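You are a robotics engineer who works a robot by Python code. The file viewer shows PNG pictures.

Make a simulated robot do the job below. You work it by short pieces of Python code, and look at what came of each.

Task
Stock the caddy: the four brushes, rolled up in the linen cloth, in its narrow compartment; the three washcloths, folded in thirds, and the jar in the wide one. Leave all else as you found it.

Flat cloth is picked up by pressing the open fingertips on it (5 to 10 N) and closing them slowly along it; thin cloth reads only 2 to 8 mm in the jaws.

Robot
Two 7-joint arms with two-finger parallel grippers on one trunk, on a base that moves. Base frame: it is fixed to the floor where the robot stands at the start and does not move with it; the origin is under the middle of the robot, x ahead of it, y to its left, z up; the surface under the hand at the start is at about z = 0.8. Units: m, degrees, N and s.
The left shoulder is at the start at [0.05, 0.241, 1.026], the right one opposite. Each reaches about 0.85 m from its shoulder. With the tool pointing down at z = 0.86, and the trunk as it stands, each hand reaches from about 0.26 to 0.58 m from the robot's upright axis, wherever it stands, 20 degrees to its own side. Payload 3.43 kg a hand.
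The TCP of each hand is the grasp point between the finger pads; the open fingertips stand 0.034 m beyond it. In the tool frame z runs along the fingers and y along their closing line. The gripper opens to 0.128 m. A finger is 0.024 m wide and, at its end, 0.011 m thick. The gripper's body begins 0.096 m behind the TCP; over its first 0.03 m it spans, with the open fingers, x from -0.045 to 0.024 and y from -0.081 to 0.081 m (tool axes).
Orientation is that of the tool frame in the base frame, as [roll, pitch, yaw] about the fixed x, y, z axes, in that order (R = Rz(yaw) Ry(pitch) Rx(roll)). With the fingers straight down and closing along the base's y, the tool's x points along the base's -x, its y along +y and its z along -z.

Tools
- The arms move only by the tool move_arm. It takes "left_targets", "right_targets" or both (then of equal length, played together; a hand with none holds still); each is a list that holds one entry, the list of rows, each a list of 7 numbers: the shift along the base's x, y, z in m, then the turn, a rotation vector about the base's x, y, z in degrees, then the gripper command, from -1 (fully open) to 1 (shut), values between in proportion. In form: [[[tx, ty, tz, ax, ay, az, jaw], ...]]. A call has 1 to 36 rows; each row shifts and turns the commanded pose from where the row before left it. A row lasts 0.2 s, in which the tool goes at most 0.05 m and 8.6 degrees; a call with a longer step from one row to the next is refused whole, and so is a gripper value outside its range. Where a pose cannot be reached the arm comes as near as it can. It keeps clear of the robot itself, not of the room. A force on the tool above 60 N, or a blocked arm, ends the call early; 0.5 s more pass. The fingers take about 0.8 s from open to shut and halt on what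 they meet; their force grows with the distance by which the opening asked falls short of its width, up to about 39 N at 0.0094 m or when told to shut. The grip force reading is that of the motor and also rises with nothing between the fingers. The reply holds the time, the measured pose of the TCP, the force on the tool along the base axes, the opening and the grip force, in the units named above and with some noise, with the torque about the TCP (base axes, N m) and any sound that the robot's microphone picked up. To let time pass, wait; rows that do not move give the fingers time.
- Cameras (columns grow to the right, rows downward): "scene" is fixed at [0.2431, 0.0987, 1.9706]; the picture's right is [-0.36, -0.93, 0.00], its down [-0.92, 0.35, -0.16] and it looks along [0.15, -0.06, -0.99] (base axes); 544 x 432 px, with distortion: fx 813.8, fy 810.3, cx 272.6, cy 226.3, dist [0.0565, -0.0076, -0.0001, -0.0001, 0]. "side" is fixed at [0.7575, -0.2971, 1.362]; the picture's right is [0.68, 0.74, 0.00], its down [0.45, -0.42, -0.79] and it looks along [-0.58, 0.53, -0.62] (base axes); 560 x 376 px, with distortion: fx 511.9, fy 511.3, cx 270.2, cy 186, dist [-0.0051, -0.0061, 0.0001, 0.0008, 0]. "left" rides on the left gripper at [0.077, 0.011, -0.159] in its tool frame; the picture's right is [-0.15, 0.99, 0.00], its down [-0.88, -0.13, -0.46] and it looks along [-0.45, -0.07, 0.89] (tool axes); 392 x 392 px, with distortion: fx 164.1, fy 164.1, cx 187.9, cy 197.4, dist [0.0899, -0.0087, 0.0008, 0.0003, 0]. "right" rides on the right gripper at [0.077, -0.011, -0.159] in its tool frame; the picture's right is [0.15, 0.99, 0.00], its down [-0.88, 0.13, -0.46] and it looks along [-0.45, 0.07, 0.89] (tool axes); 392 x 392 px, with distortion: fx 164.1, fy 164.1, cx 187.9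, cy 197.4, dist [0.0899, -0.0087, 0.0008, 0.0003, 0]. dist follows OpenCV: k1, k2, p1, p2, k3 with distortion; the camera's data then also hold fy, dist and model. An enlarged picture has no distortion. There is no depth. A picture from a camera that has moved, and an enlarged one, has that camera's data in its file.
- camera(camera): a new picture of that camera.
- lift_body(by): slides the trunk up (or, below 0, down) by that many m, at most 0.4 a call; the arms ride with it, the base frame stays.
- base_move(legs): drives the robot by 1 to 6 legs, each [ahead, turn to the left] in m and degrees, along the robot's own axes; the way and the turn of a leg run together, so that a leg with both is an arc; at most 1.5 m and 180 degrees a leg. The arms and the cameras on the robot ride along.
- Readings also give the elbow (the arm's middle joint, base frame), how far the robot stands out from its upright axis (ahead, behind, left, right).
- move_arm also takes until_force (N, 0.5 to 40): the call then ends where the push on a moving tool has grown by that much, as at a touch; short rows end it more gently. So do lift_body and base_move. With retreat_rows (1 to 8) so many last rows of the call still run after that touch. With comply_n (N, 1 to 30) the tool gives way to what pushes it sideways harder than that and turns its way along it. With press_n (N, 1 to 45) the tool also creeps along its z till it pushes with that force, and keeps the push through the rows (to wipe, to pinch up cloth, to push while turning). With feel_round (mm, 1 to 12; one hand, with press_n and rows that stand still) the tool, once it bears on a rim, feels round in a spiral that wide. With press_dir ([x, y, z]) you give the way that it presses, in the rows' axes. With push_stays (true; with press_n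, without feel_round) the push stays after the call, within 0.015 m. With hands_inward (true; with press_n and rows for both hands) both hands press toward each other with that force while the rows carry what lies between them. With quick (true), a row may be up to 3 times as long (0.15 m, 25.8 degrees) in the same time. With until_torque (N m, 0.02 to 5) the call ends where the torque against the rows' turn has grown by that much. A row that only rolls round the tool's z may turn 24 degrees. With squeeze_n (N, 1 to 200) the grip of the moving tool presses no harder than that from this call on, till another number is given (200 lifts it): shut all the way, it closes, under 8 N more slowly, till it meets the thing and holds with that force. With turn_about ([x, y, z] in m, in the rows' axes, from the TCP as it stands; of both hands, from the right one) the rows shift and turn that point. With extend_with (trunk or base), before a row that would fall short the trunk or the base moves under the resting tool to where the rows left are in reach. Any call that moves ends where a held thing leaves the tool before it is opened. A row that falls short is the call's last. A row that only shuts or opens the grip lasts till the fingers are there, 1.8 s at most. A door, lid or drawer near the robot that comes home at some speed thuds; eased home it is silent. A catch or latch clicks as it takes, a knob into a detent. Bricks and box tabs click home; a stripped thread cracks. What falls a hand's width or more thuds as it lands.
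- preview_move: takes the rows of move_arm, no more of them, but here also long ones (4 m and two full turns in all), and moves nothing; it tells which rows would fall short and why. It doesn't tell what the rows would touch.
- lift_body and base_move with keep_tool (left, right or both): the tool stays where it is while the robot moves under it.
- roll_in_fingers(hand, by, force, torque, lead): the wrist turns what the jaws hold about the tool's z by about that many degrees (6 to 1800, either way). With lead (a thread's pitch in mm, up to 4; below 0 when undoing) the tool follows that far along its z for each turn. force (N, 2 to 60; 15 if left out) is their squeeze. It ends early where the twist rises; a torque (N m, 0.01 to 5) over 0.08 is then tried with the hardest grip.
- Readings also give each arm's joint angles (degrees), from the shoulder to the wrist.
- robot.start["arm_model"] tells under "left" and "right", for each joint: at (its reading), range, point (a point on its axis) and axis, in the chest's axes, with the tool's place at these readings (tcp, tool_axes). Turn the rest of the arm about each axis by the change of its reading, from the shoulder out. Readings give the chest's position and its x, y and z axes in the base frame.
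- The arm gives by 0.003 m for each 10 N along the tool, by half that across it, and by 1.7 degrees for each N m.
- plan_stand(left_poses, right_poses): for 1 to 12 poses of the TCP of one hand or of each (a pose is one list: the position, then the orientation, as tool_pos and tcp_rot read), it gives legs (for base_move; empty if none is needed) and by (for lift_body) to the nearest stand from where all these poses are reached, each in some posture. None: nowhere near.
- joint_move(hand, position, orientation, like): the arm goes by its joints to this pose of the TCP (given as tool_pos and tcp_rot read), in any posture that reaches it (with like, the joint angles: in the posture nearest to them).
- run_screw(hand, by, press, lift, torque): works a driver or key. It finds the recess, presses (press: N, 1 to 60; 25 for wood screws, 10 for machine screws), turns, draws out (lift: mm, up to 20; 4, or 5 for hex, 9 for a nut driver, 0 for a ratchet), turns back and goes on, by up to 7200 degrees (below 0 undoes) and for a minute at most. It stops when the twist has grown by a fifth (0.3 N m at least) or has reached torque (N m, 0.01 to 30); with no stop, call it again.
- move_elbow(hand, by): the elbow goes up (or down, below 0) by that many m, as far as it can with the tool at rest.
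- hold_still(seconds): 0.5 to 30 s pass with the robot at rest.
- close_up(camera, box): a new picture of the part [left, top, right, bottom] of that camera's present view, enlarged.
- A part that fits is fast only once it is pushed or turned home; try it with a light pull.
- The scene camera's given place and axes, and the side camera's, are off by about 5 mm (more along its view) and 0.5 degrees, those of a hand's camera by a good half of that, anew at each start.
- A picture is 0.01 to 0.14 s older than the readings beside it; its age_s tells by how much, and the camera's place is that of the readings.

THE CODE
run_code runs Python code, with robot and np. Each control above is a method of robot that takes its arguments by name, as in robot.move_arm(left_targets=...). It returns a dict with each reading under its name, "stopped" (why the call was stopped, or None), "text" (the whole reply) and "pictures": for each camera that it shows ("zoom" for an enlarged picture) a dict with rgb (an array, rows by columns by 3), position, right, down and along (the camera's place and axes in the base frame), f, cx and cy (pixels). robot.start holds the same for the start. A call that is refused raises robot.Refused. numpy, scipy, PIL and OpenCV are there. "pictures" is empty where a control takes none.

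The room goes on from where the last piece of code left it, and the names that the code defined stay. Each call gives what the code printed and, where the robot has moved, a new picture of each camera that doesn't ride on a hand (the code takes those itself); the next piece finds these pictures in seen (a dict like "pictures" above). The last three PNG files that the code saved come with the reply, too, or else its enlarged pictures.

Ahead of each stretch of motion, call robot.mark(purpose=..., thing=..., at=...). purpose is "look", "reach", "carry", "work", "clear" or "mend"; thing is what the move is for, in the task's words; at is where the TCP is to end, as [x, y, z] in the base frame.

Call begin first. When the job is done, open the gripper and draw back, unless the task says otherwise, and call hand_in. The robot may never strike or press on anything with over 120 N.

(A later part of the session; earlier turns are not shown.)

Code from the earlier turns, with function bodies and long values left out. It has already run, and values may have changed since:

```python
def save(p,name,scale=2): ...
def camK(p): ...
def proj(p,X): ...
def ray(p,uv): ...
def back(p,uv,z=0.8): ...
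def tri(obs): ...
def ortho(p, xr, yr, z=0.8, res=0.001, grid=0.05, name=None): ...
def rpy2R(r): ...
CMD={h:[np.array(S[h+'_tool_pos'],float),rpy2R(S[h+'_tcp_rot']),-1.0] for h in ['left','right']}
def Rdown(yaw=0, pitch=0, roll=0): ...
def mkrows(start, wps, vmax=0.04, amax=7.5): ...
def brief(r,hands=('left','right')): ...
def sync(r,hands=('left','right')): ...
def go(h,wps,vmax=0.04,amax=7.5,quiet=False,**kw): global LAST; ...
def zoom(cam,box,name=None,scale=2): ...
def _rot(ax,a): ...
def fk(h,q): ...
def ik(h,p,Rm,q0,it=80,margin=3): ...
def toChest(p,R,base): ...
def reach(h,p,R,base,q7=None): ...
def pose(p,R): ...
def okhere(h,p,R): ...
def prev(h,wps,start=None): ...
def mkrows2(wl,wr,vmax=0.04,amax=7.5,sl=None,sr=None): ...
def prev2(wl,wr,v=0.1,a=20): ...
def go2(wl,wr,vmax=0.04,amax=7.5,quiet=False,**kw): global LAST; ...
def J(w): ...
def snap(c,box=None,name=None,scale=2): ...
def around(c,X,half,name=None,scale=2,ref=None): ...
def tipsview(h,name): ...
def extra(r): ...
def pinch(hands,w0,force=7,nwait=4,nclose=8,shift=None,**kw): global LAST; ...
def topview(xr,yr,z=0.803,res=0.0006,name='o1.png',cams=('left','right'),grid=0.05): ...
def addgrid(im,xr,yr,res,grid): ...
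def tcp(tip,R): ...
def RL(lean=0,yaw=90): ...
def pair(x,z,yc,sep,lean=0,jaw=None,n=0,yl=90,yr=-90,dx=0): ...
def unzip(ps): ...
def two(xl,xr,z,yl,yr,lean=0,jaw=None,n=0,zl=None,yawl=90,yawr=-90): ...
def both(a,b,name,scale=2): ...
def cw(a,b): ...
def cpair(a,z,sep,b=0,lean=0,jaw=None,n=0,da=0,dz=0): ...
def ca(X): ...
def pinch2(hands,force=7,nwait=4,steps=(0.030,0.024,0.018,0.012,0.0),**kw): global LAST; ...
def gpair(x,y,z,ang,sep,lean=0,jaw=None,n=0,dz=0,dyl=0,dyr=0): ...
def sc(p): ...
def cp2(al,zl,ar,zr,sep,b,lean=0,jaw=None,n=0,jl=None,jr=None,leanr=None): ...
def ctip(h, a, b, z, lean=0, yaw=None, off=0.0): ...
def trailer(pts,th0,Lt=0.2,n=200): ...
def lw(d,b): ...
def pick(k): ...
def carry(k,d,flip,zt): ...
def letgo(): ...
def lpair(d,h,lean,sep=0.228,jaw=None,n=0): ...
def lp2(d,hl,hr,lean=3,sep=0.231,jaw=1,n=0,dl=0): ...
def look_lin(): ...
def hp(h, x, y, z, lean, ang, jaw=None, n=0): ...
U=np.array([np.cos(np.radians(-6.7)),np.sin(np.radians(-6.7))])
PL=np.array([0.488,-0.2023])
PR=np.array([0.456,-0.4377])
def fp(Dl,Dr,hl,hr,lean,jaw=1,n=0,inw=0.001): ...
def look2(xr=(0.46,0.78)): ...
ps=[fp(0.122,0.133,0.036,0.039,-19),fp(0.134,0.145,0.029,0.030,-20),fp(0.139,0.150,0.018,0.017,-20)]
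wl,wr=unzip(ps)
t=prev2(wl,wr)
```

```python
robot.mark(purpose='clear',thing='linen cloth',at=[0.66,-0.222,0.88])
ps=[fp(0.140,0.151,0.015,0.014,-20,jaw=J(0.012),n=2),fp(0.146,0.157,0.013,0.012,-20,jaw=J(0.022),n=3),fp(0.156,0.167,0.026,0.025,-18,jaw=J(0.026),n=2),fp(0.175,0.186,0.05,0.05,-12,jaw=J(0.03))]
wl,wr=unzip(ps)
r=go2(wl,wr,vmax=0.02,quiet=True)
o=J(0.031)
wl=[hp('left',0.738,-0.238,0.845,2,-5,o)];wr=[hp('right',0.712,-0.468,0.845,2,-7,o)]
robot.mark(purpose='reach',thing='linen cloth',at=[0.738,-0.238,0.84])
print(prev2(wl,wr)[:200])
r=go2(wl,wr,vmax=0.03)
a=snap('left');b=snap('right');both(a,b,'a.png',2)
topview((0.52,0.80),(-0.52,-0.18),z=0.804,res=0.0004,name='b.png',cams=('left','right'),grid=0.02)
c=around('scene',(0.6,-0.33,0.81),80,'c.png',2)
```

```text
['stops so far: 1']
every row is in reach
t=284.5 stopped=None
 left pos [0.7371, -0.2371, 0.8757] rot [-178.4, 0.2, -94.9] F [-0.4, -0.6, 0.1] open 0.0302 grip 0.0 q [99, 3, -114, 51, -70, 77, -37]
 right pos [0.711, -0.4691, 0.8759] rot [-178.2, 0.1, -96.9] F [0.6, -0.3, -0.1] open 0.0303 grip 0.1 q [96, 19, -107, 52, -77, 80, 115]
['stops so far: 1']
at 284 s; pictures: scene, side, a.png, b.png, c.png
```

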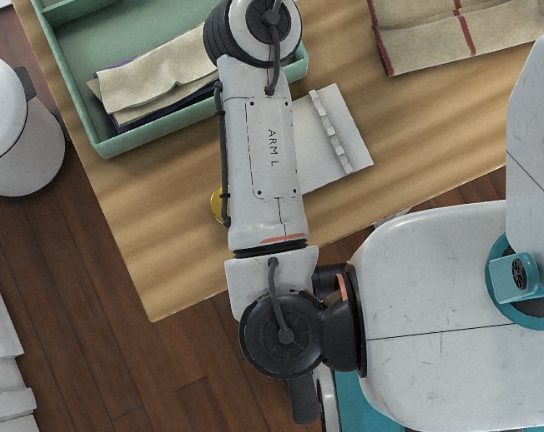

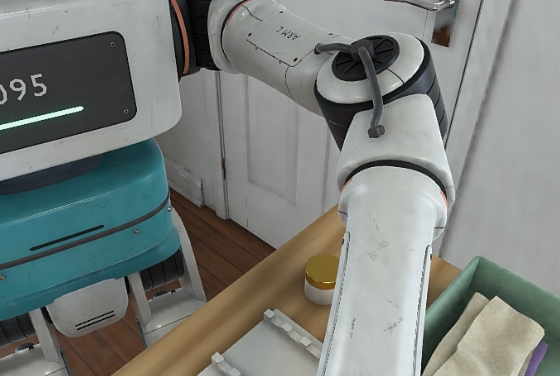

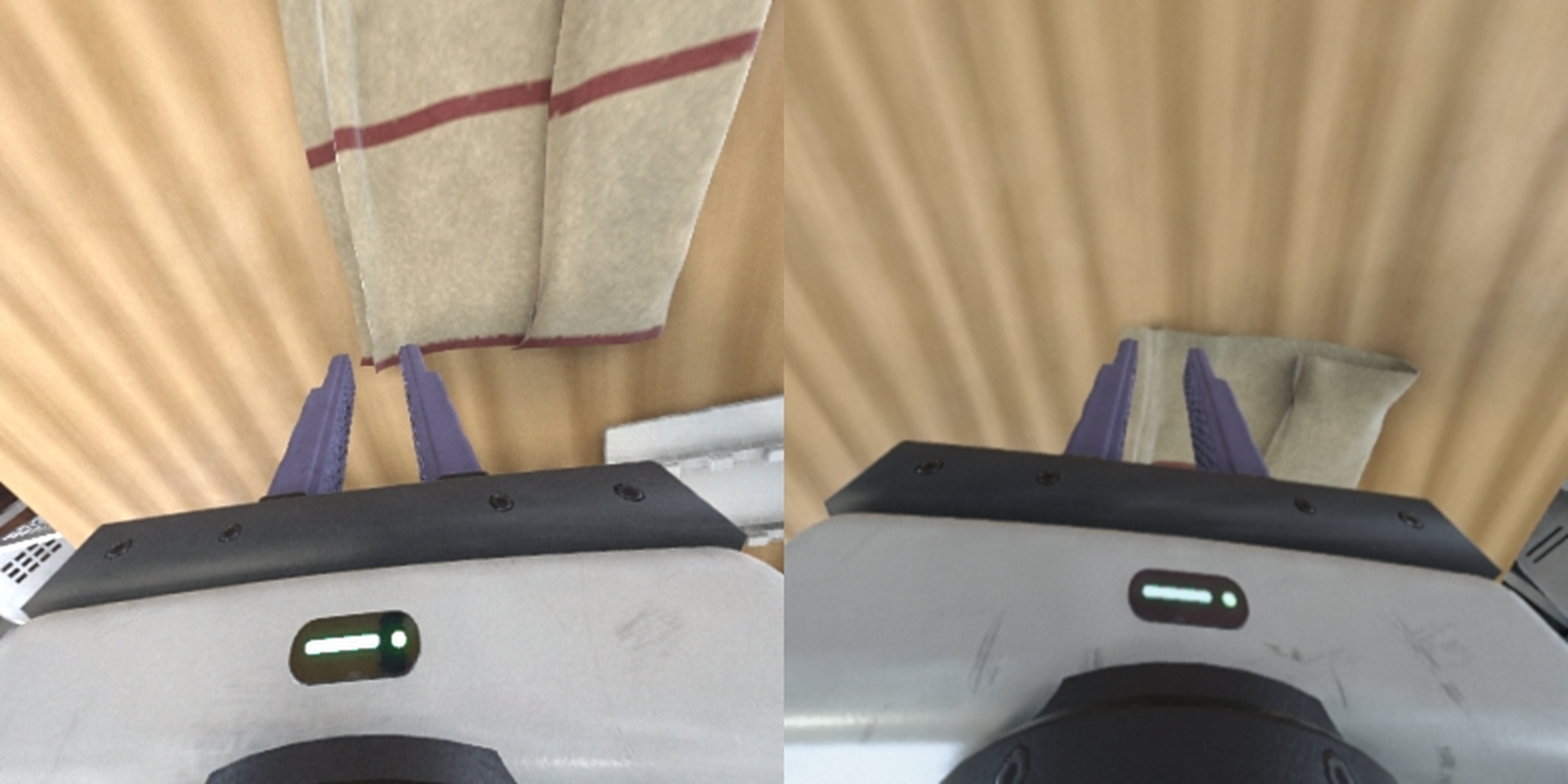

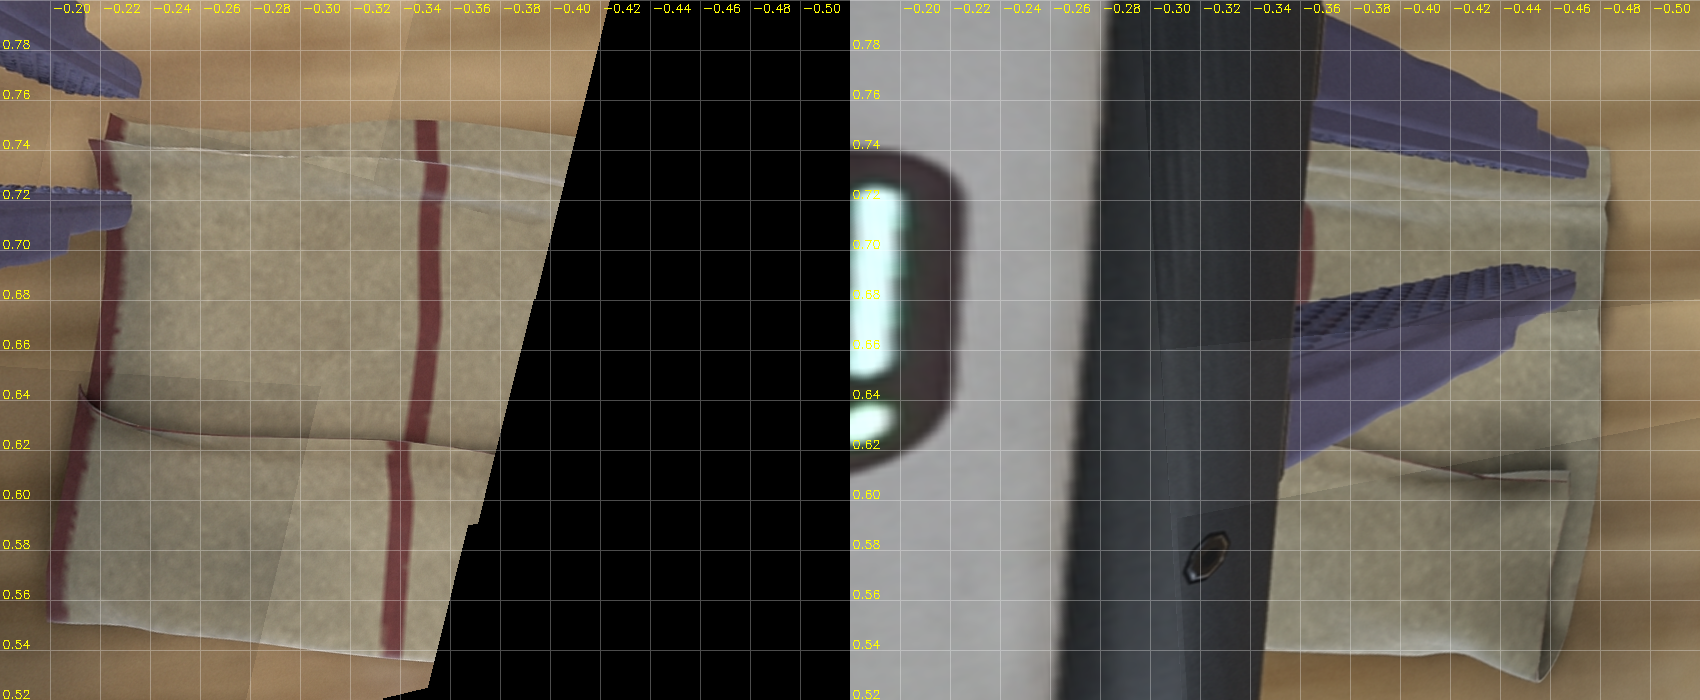

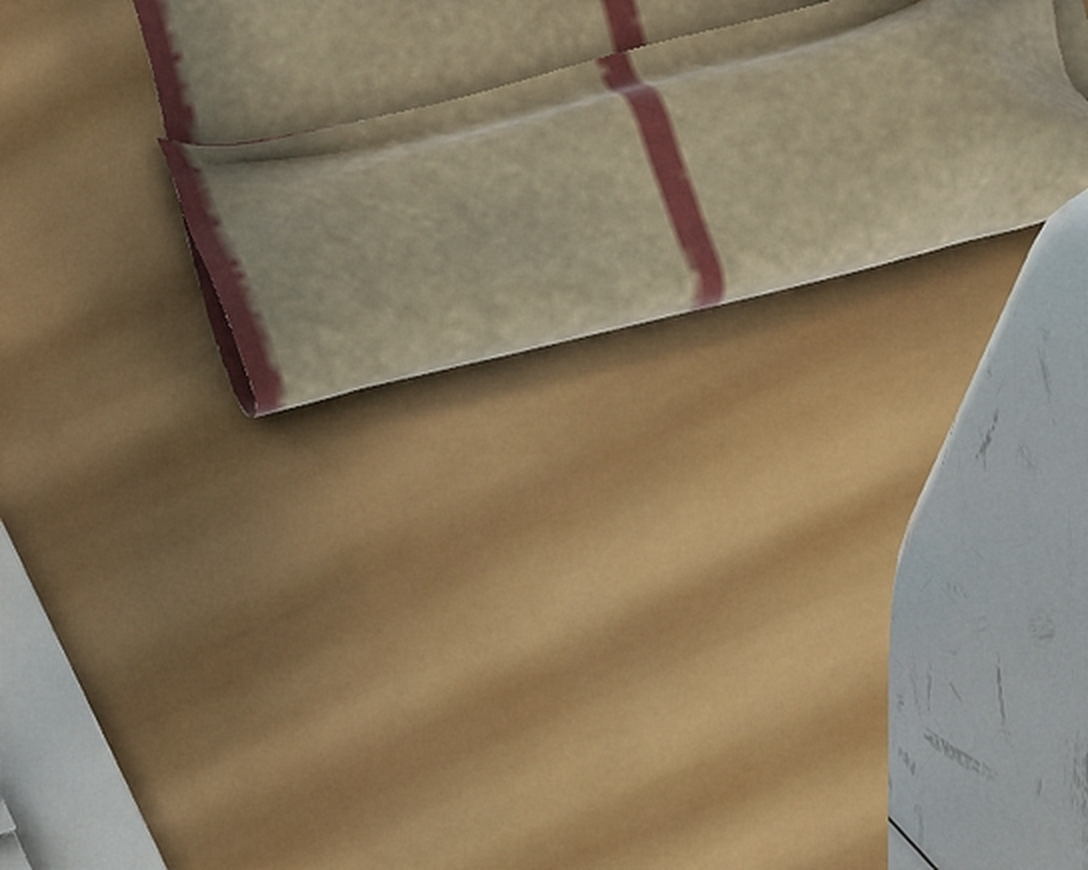

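```python
o=J(0.031)
wl=[hp('left',0.7405,-0.239,0.826,-2,-5,o),hp('left',0.7405,-0.239,0.8025,-2,-5,o,3)]
wr=[hp('right',0.7305,-0.4685,0.826,-2,-4,o),hp('right',0.7305,-0.4685,0.8025,-2,-4,o,3)]
t=prev2(wl,wr);print(t[:500])
if 'every row' in t:
    robot.mark(purpose='reach',thing='linen cloth',at=[0.7415,-0.239,0.837])
    r=go2(wl,wr,vmax=0.015)
    a=zoom('left',[130,110,250,230]);b=zoom('right',[130,110,250,230]);both(a,b,'a.png',2)
```

```text
every row is in reach
t=285.8 stopped=None
 left pos [0.741, -0.2377, 0.8348] rot [178.1, 0.0, -94.9] F [1.2, -0.4, 3.6] open 0.0302 grip 0.1 q [92, -1, -113, 40, -69, 78, -43]
 right pos [0.7312, -0.4693, 0.8358] rot [178.0, -0.1, -94.2] F [0.7, 1.8, 3.0] open 0.0303 grip 0.0 q [88, 6, -107, 25, -75, 83, 99]
['stops so far: 1']
at 286 s; pictures: scene, side, a.png
```

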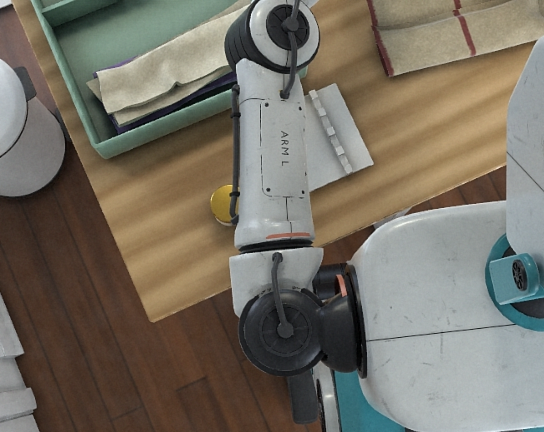

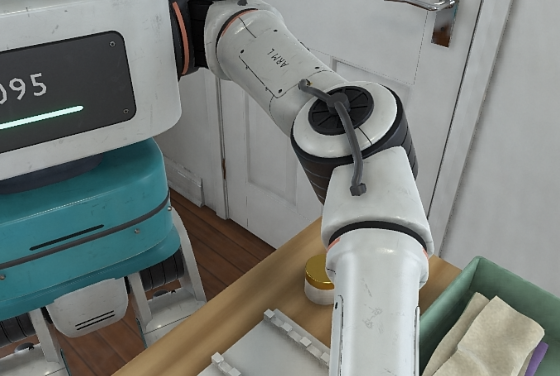

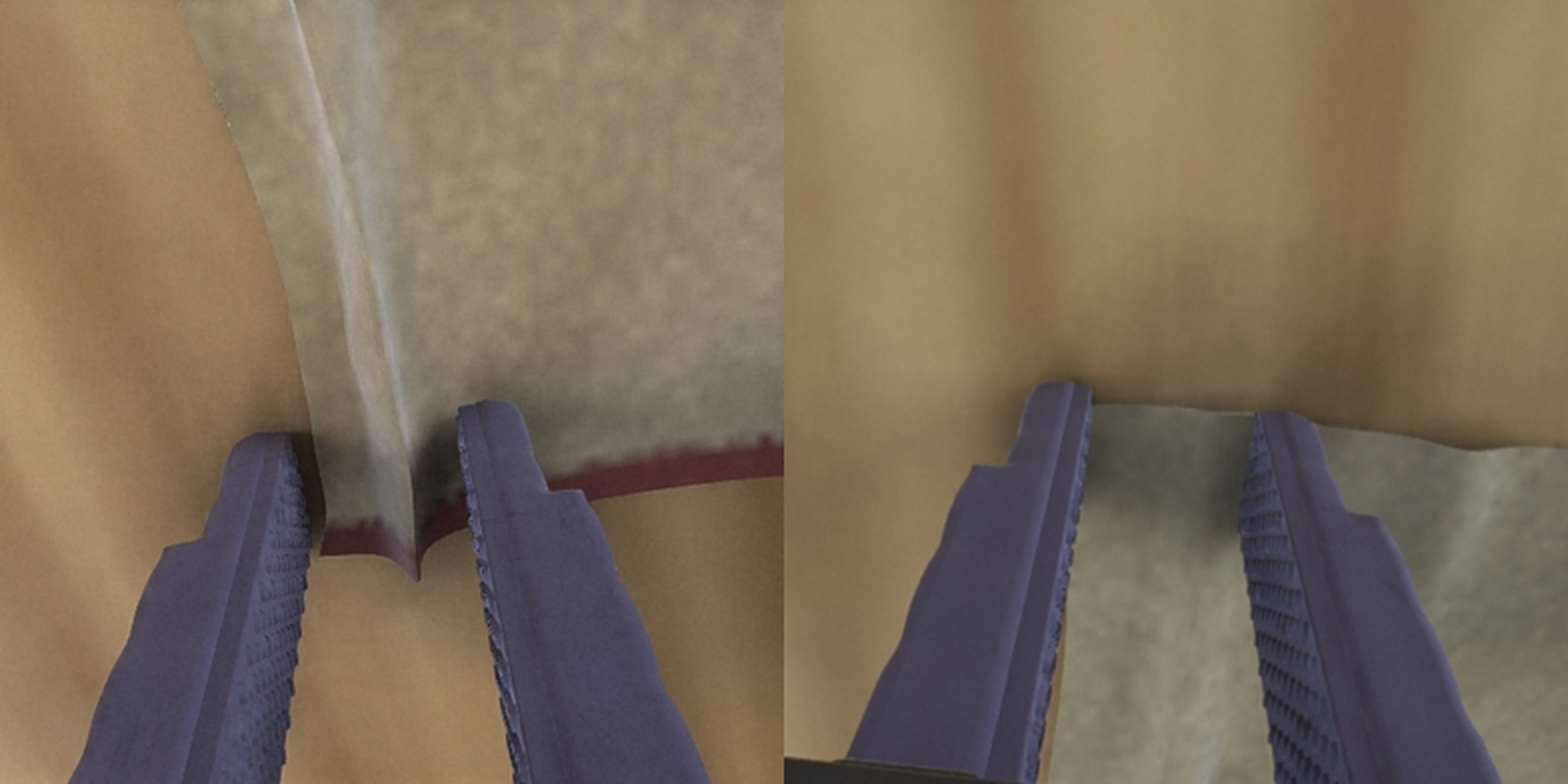

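```python
robot.mark(purpose='work',thing='linen cloth',at=[0.741,-0.238,0.835])
r=pinch2(('left','right'),7,2,(0.024,0.018,0.012,0.0))
a=zoom('left',[130,110,250,230]);b=zoom('right',[130,110,250,230]);both(a,b,'a.png',2)
topview((0.52,0.80),(-0.52,-0.18),z=0.812,res=0.0004,name='b.png',cams=('left','scene'),grid=0.02)
```

```text
t=290.6 stopped=None
 left pos [0.7409, -0.2382, 0.8348] rot [178.1, 0.1, -94.8] F [-0.3, -1.3, 6.3] open 0.0085 grip 22.8 q [92, -1, -113, 40, -69, 78, -43]
 right pos [0.7322, -0.4693, 0.8352] rot [178.3, -0.1, -93.8] F [0.2, 0.7, 6.1] open 0.0000 grip 30.0 q [88, 6, -107, 25, -75, 83, 98]
at 291 s; pictures: scene, side, a.png, b.png
```

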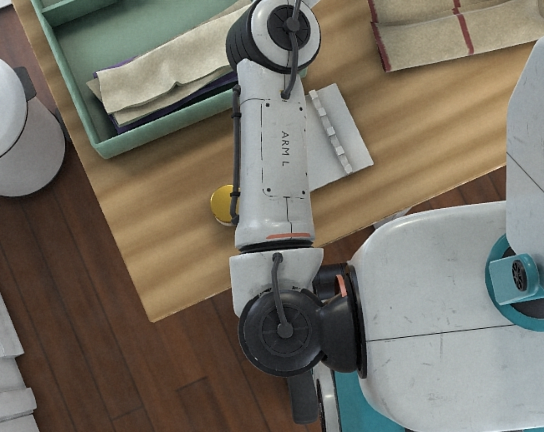

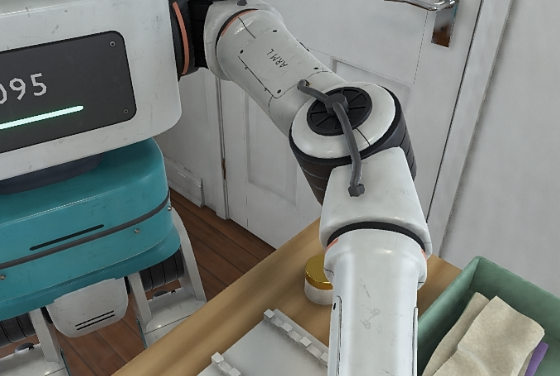

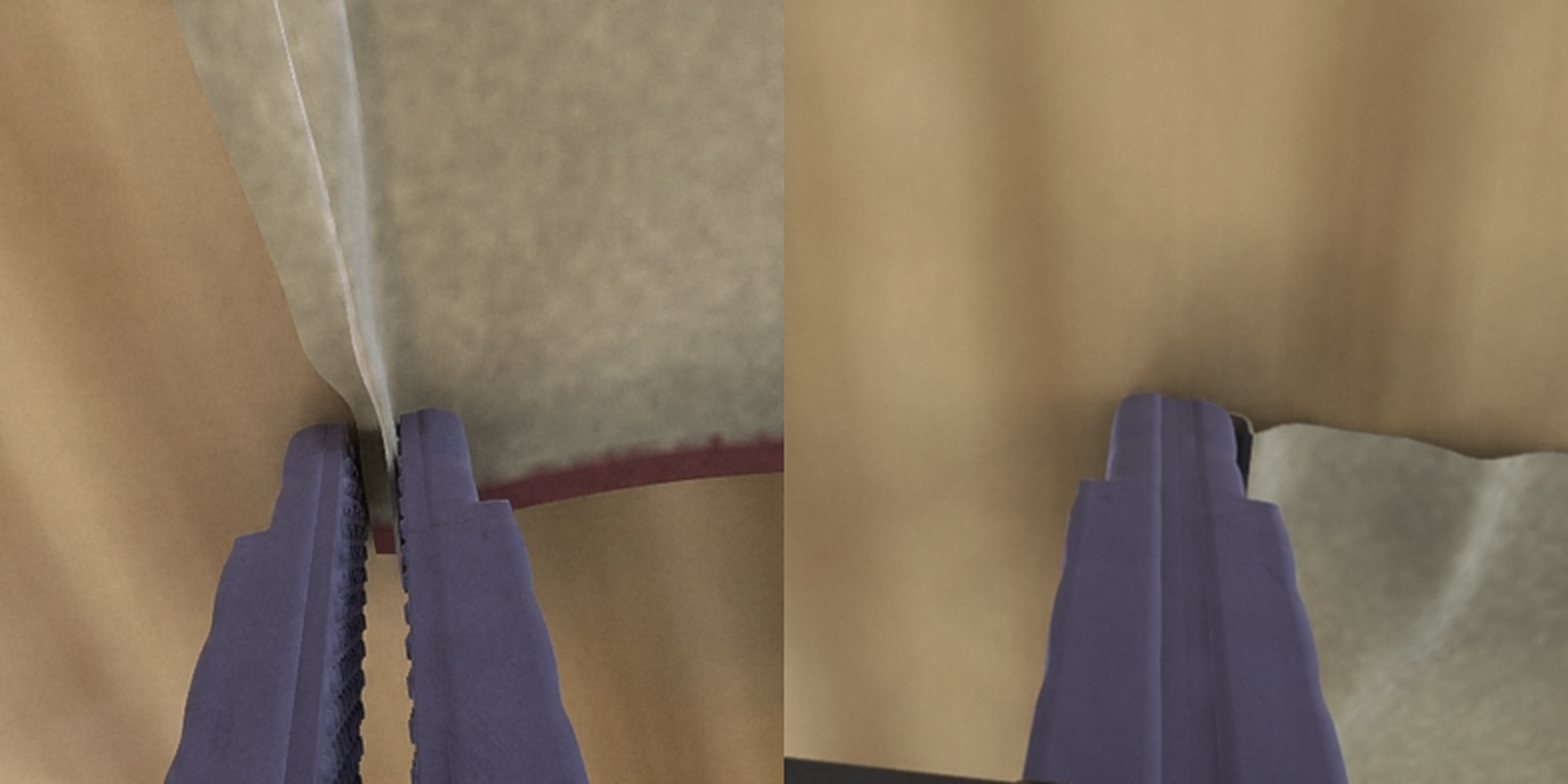

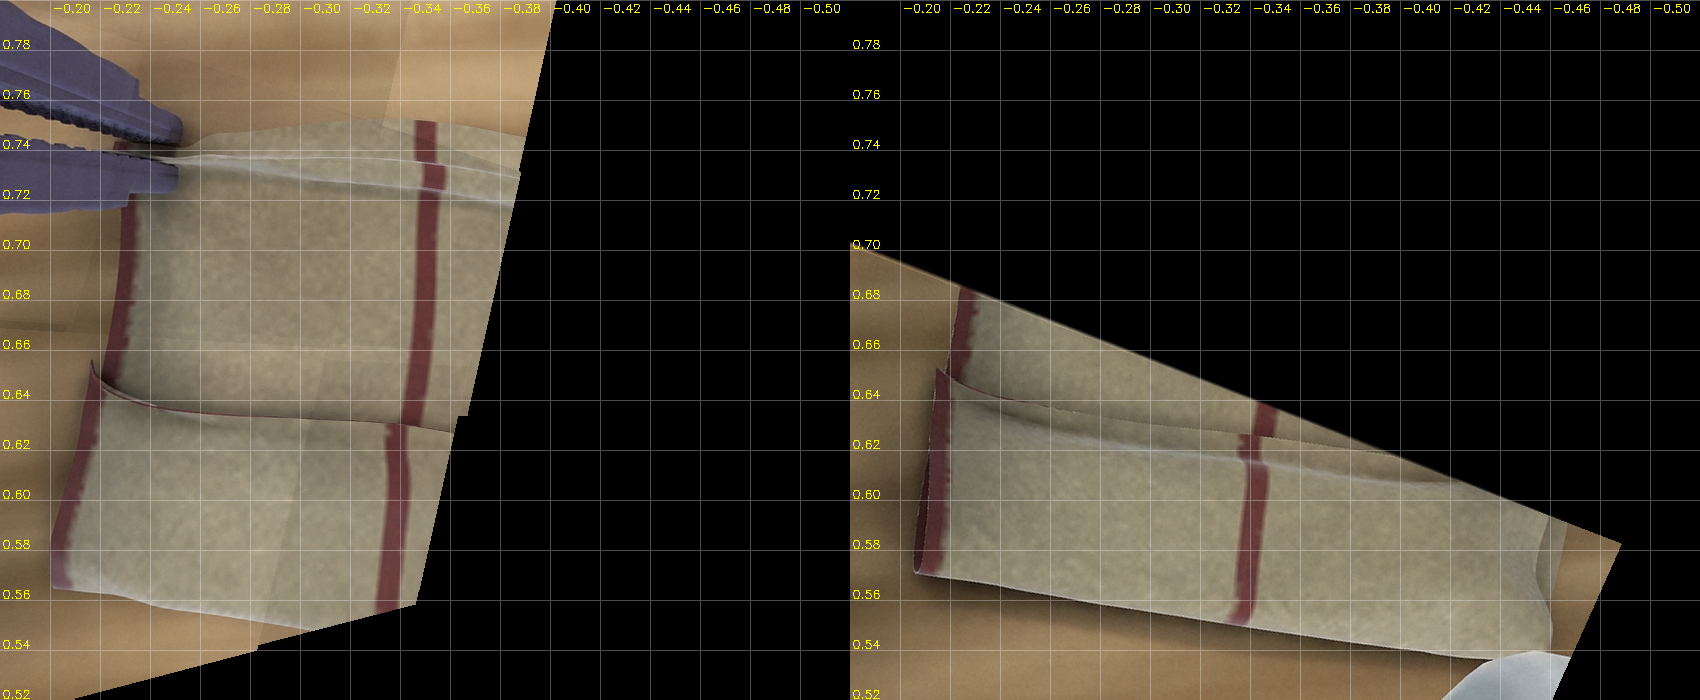

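```python
o=J(0.035)
robot.mark(purpose='mend',thing='linen cloth',at=[0.718,-0.466,0.85])
L0=(CMD['left'][0].copy(),CMD['left'][1],1.0,0)
wr=[hp('right',0.730,-0.469,0.818,-1,-4,1.0,2),hp('right',0.718,-0.467,0.820,0,-4,o,4)]
r=go2([L0,L0],wr,vmax=0.015)
sync(r,['right'])
a=zoom('left',[130,110,250,230]);b=zoom('right',[130,110,250,230]);both(a,b,'a.png',2)
topview((0.64,0.78),(-0.52,-0.40),z=0.802,res=0.0002,name='b.png',cams=('right',),grid=0.01)
```

```text
t=292.1 stopped=None
 left pos [0.741, -0.2383, 0.8348] rot [178.0, 0.1, -94.8] F [-0.7, -1.0, 6.8] open 0.0085 grip 22.9 q [92, -1, -113, 40, -69, 78, -43]
 right pos [0.7169, -0.4667, 0.8499] rot [179.4, -0.1, -94.3] F [-1.6, 1.2, -1.2] open 0.0350 grip 0.0 q [92, 14, -107, 43, -76, 81, 108]
['stops so far: 1']
at 292 s; pictures: scene, side, a.png, b.png
```

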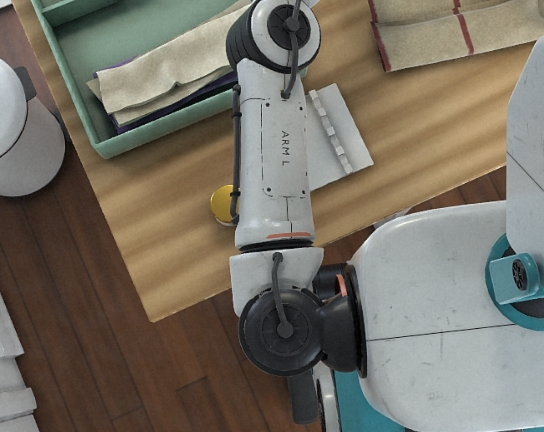

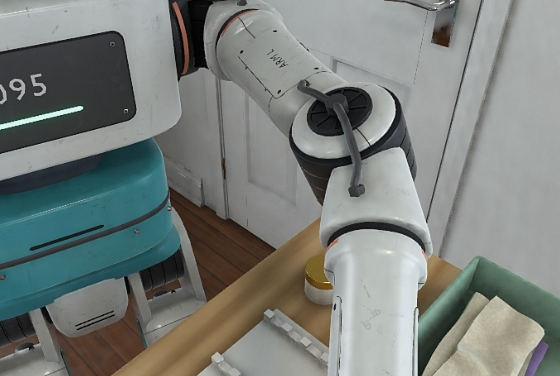

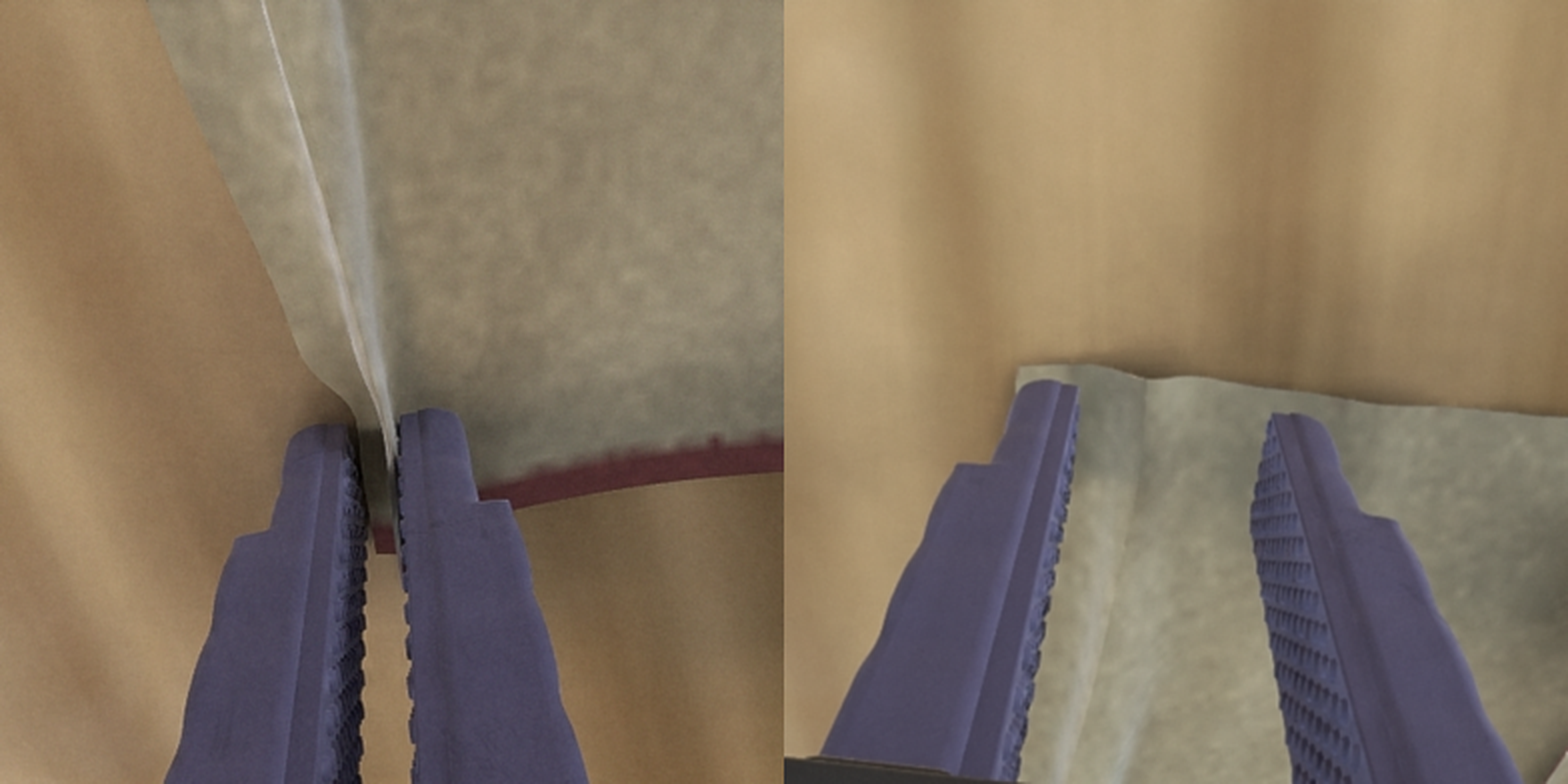

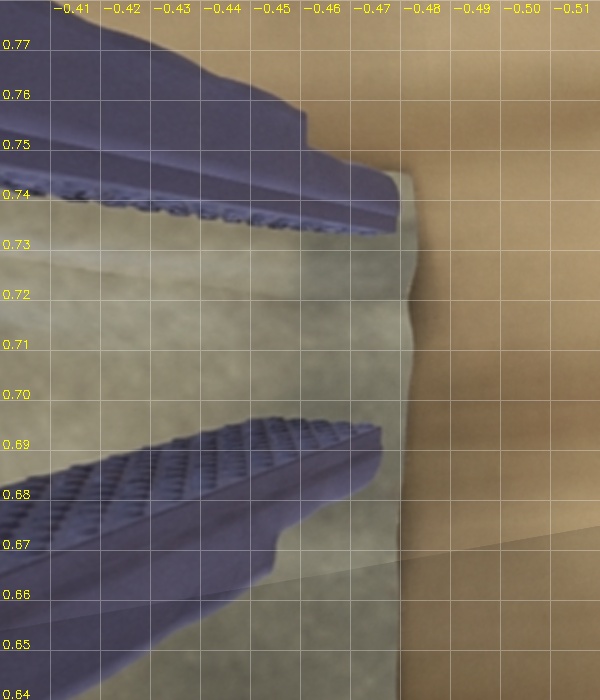

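```python
robot.mark(purpose='mend',thing='linen cloth',at=[0.7195,-0.467,0.836])
r=go('right',[hp('right',0.7195,-0.467,0.8025,0.5,-4,J(0.035),4)],vmax=0.015)
r=pinch2(('right',),7,3,(0.029,0.023,0.017,0.012,0.0))
a=zoom('left',[130,110,250,230]);b=zoom('right',[130,110,250,230]);both(a,b,'a.png',2)
brief(r)
```

```text
t=293.3 stopped=None
 right pos [0.7198, -0.4671, 0.8365] rot [-179.6, 0.1, -93.8] F [1.5, 0.3, -1.1] open 0.0350 grip 0.1 q [91, 14, -107, 43, -77, 78, 107]
t=306.2 stopped=None
 right pos [0.7197, -0.4665, 0.8354] rot [-179.4, 0.2, -93.9] F [-0.6, 2.4, 6.9] open 0.0023 grip 8.2 q [90, 14, -107, 43, -77, 78, 108]
t=306.2 stopped=None
 left pos [0.7408, -0.2383, 0.8348] rot [178.1, 0.0, -94.8] F [-0.1, -1.6, 5.9] open 0.0085 grip 23.3 q [92, -1, -113, 40, -69, 78, -43]
 right pos [0.7197, -0.4665, 0.8354] rot [-179.4, 0.2, -93.9] F [-0.6, 2.4, 6.9] open 0.0023 grip 8.2 q [90, 14, -107, 43, -77, 78, 108]
at 306 s; pictures: scene, side, a.png
```

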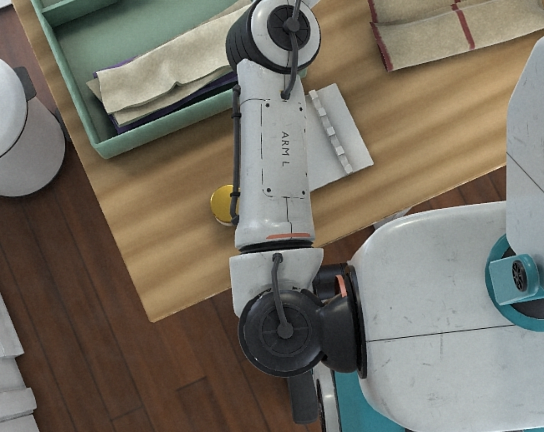

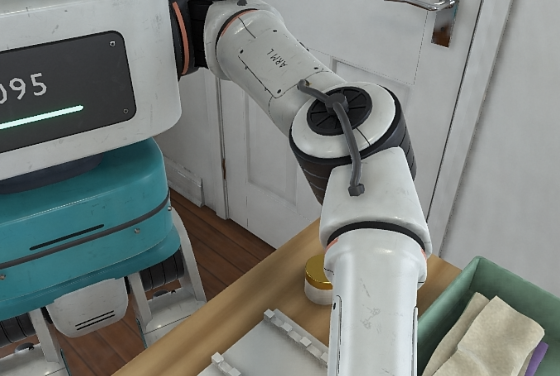

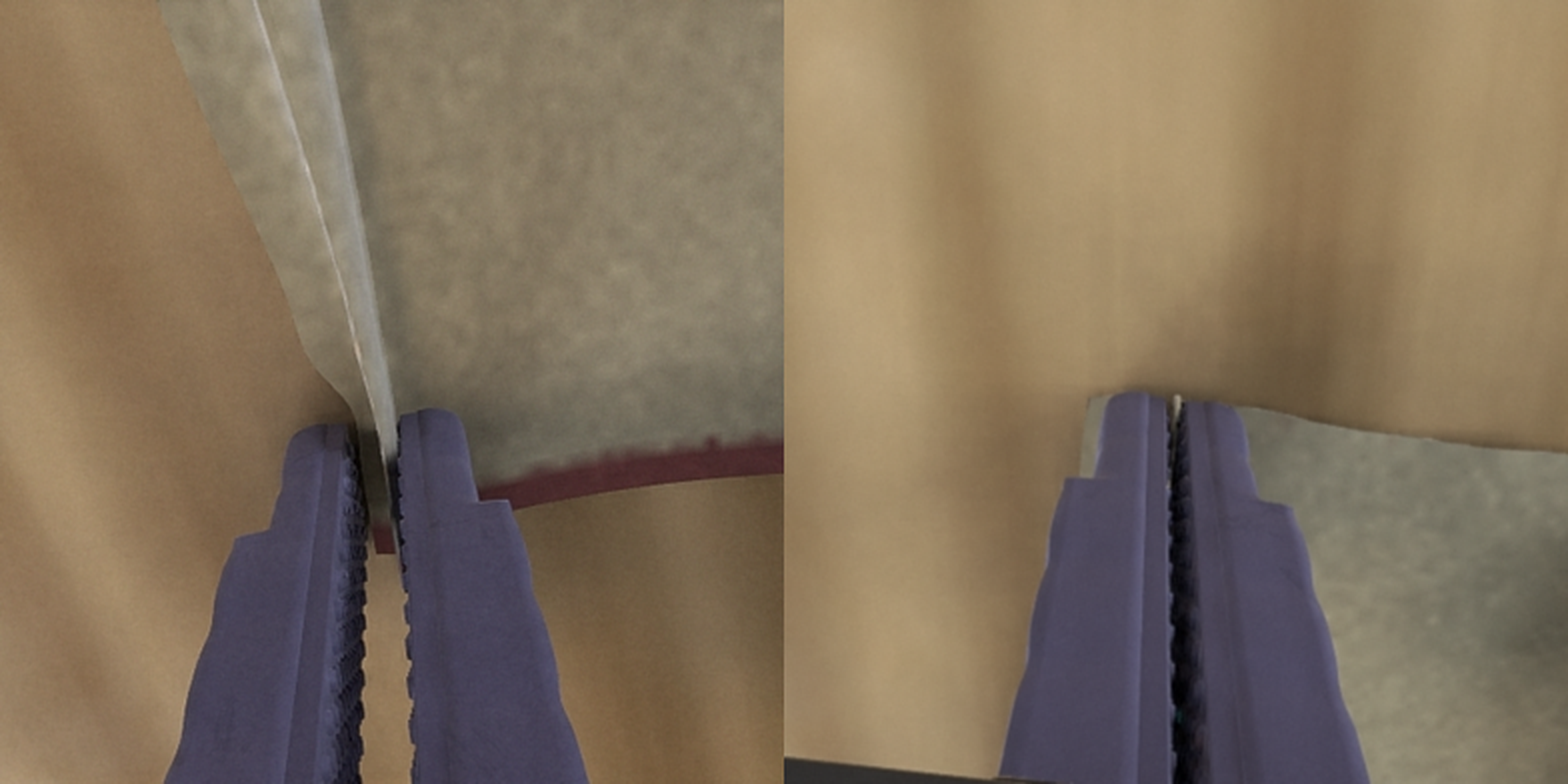

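```python
U=np.array([np.cos(np.radians(-6.7)),np.sin(np.radians(-6.7))])
PL=np.array([0.7397,-0.2383]);PR=np.array([0.720,-0.4665])
def fq(Dl,Dr,hl,hr,lean,jaw=1,n=0,inw=0.0005):
    a=PL-Dl*U+[0,-inw];b=PR-Dr*U+[0,inw]
    return hp('left',a[0],a[1],0.8+hl,lean,-5,jaw,n),hp('right',b[0],b[1],0.8+hr,lean,-5,jaw,n)
ps=[fq(0.001,0.001,0.010,0.010,0,n=2),fq(0.008,0.008,0.036,0.036,2),fq(0.026,0.026,0.068,0.068,4),fq(0.058,0.058,0.094,0.094,7)]
wl,wr=unzip(ps)
t=prev2(wl,wr);print(t[:300])
if 'every row' in t:
    robot.mark(purpose='work',thing='linen cloth',at=[round(float(v),3) for v in wl[-1][0]])
    r=go2(wl,wr,vmax=0.014);sync(r)
    a=snap('left');b=snap('right');both(a,b,'a.png',2)
    topview((0.50,0.76),(-0.50,-0.16),z=0.812,res=0.0004,name='b.png',cams=('left','scene'),grid=0.02)
```

```text
every row is in reach
t=308.9 stopped=None
 left pos [0.6786, -0.2312, 0.9243] rot [-173.4, 0.1, -94.9] F [0.4, -2.0, -0.3] open 0.0085 grip 23.1 q [109, 11, -113, 78, -74, 74, -19]
 right pos [0.658, -0.4596, 0.9231] rot [-173.2, -0.1, -95.0] F [-0.2, 1.0, -0.8] open 0.0022 grip 7.7 q [104, 32, -107, 80, -81, 78, 128]
['stops so far: 1']
at 309 s; pictures: scene, side, a.png, b.png
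```

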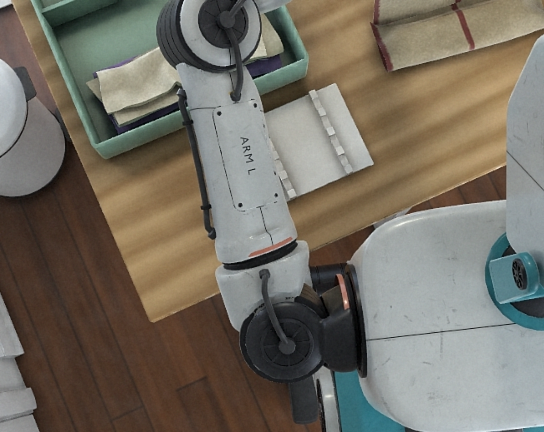

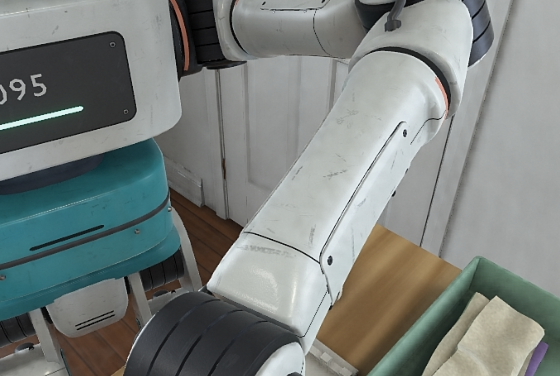

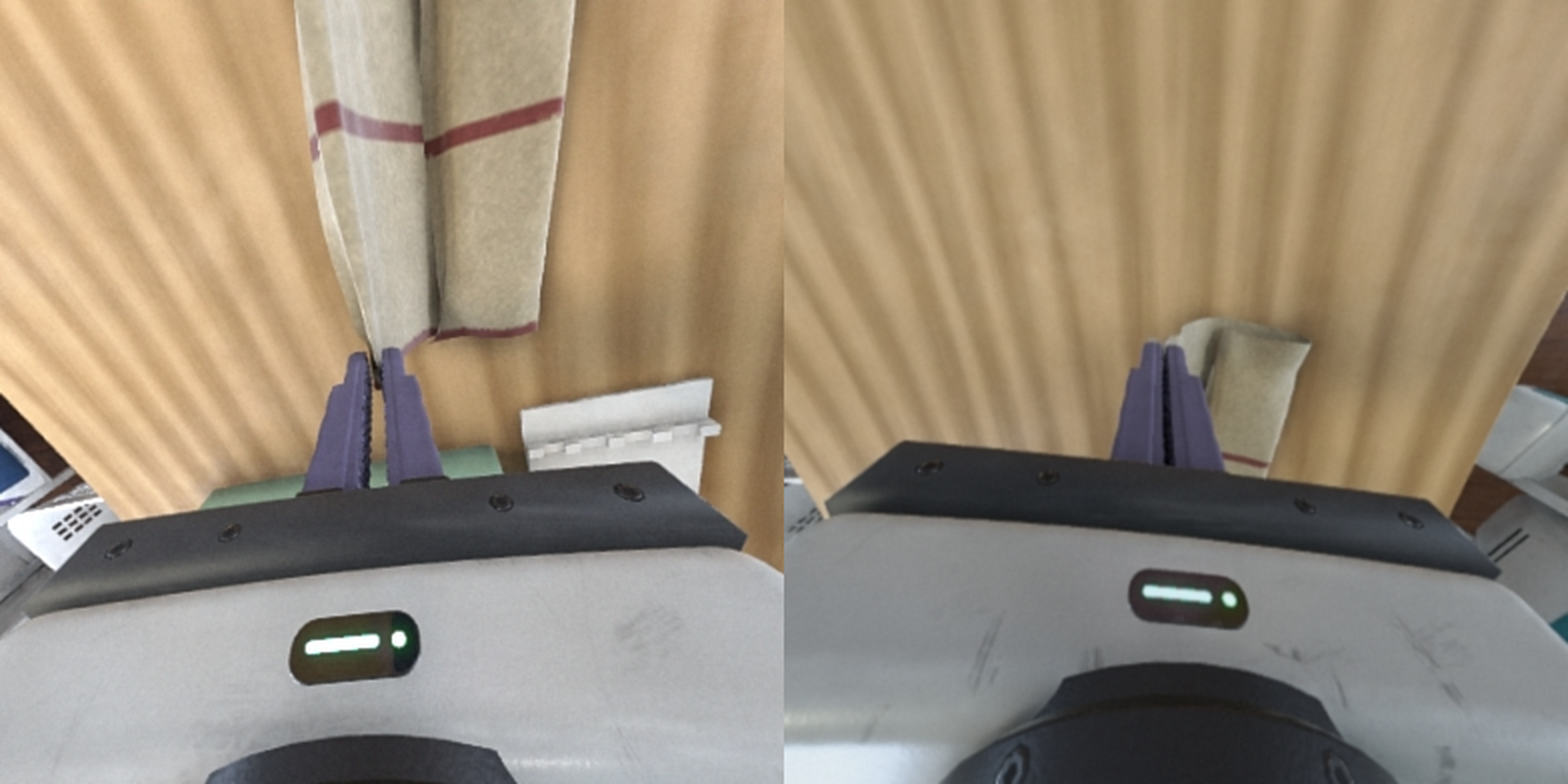

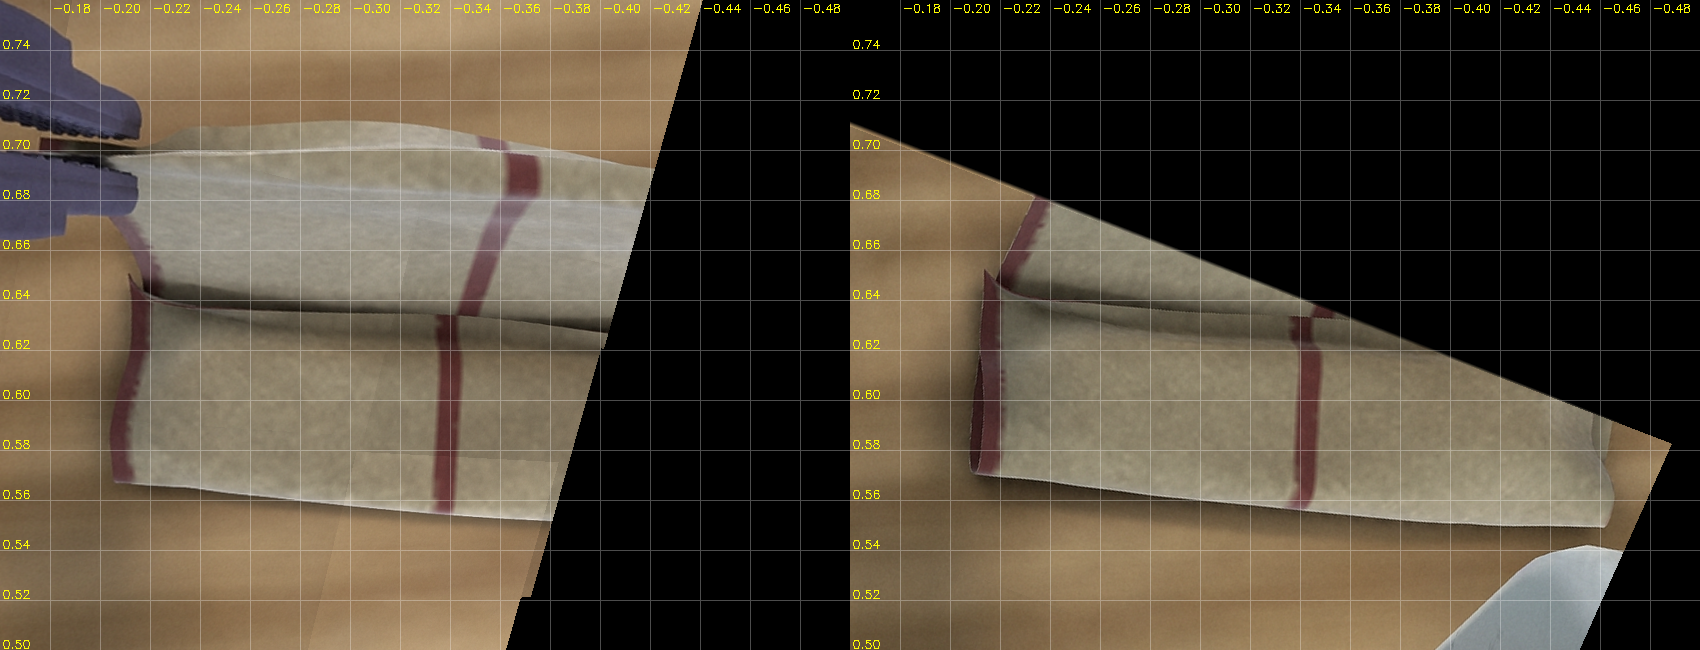

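```python
ps=[fq(0.090,0.090,0.105,0.105,10),fq(0.122,0.122,0.104,0.104,13),fq(0.152,0.152,0.091,0.091,16),fq(0.175,0.175,0.069,0.069,18),fq(0.186,0.186,0.046,0.046,20),fq(0.190,0.190,0.028,0.028,20)]
wl,wr=unzip(ps)
t=prev2(wl,wr);print(t[:300])
if 'every row' in t:
    robot.mark(purpose='work',thing='linen cloth',at=[round(float(v),3) for v in wl[-1][0]])
    r=go2(wl,wr,vmax=0.012)
    look2((0.46,0.70))
```

```text
every row is in reach
t=313.3 stopped=None
 left pos [0.5389, -0.2158, 0.86] rot [-160.0, -0.1, -95.1] F [-1.7, -2.5, -0.6] open 0.0085 grip 22.9 q [116, 6, -121, 117, -98, 63, 30]
 right pos [0.5192, -0.4419, 0.86] rot [-159.7, 0.0, -95.0] F [-1.3, 1.3, 0.8] open 0.0022 grip 7.9 q [103, 55, -115, 129, -113, 66, 160]
['stops so far: 1']
at 313 s; pictures: scene, side, a.png, b.png
```

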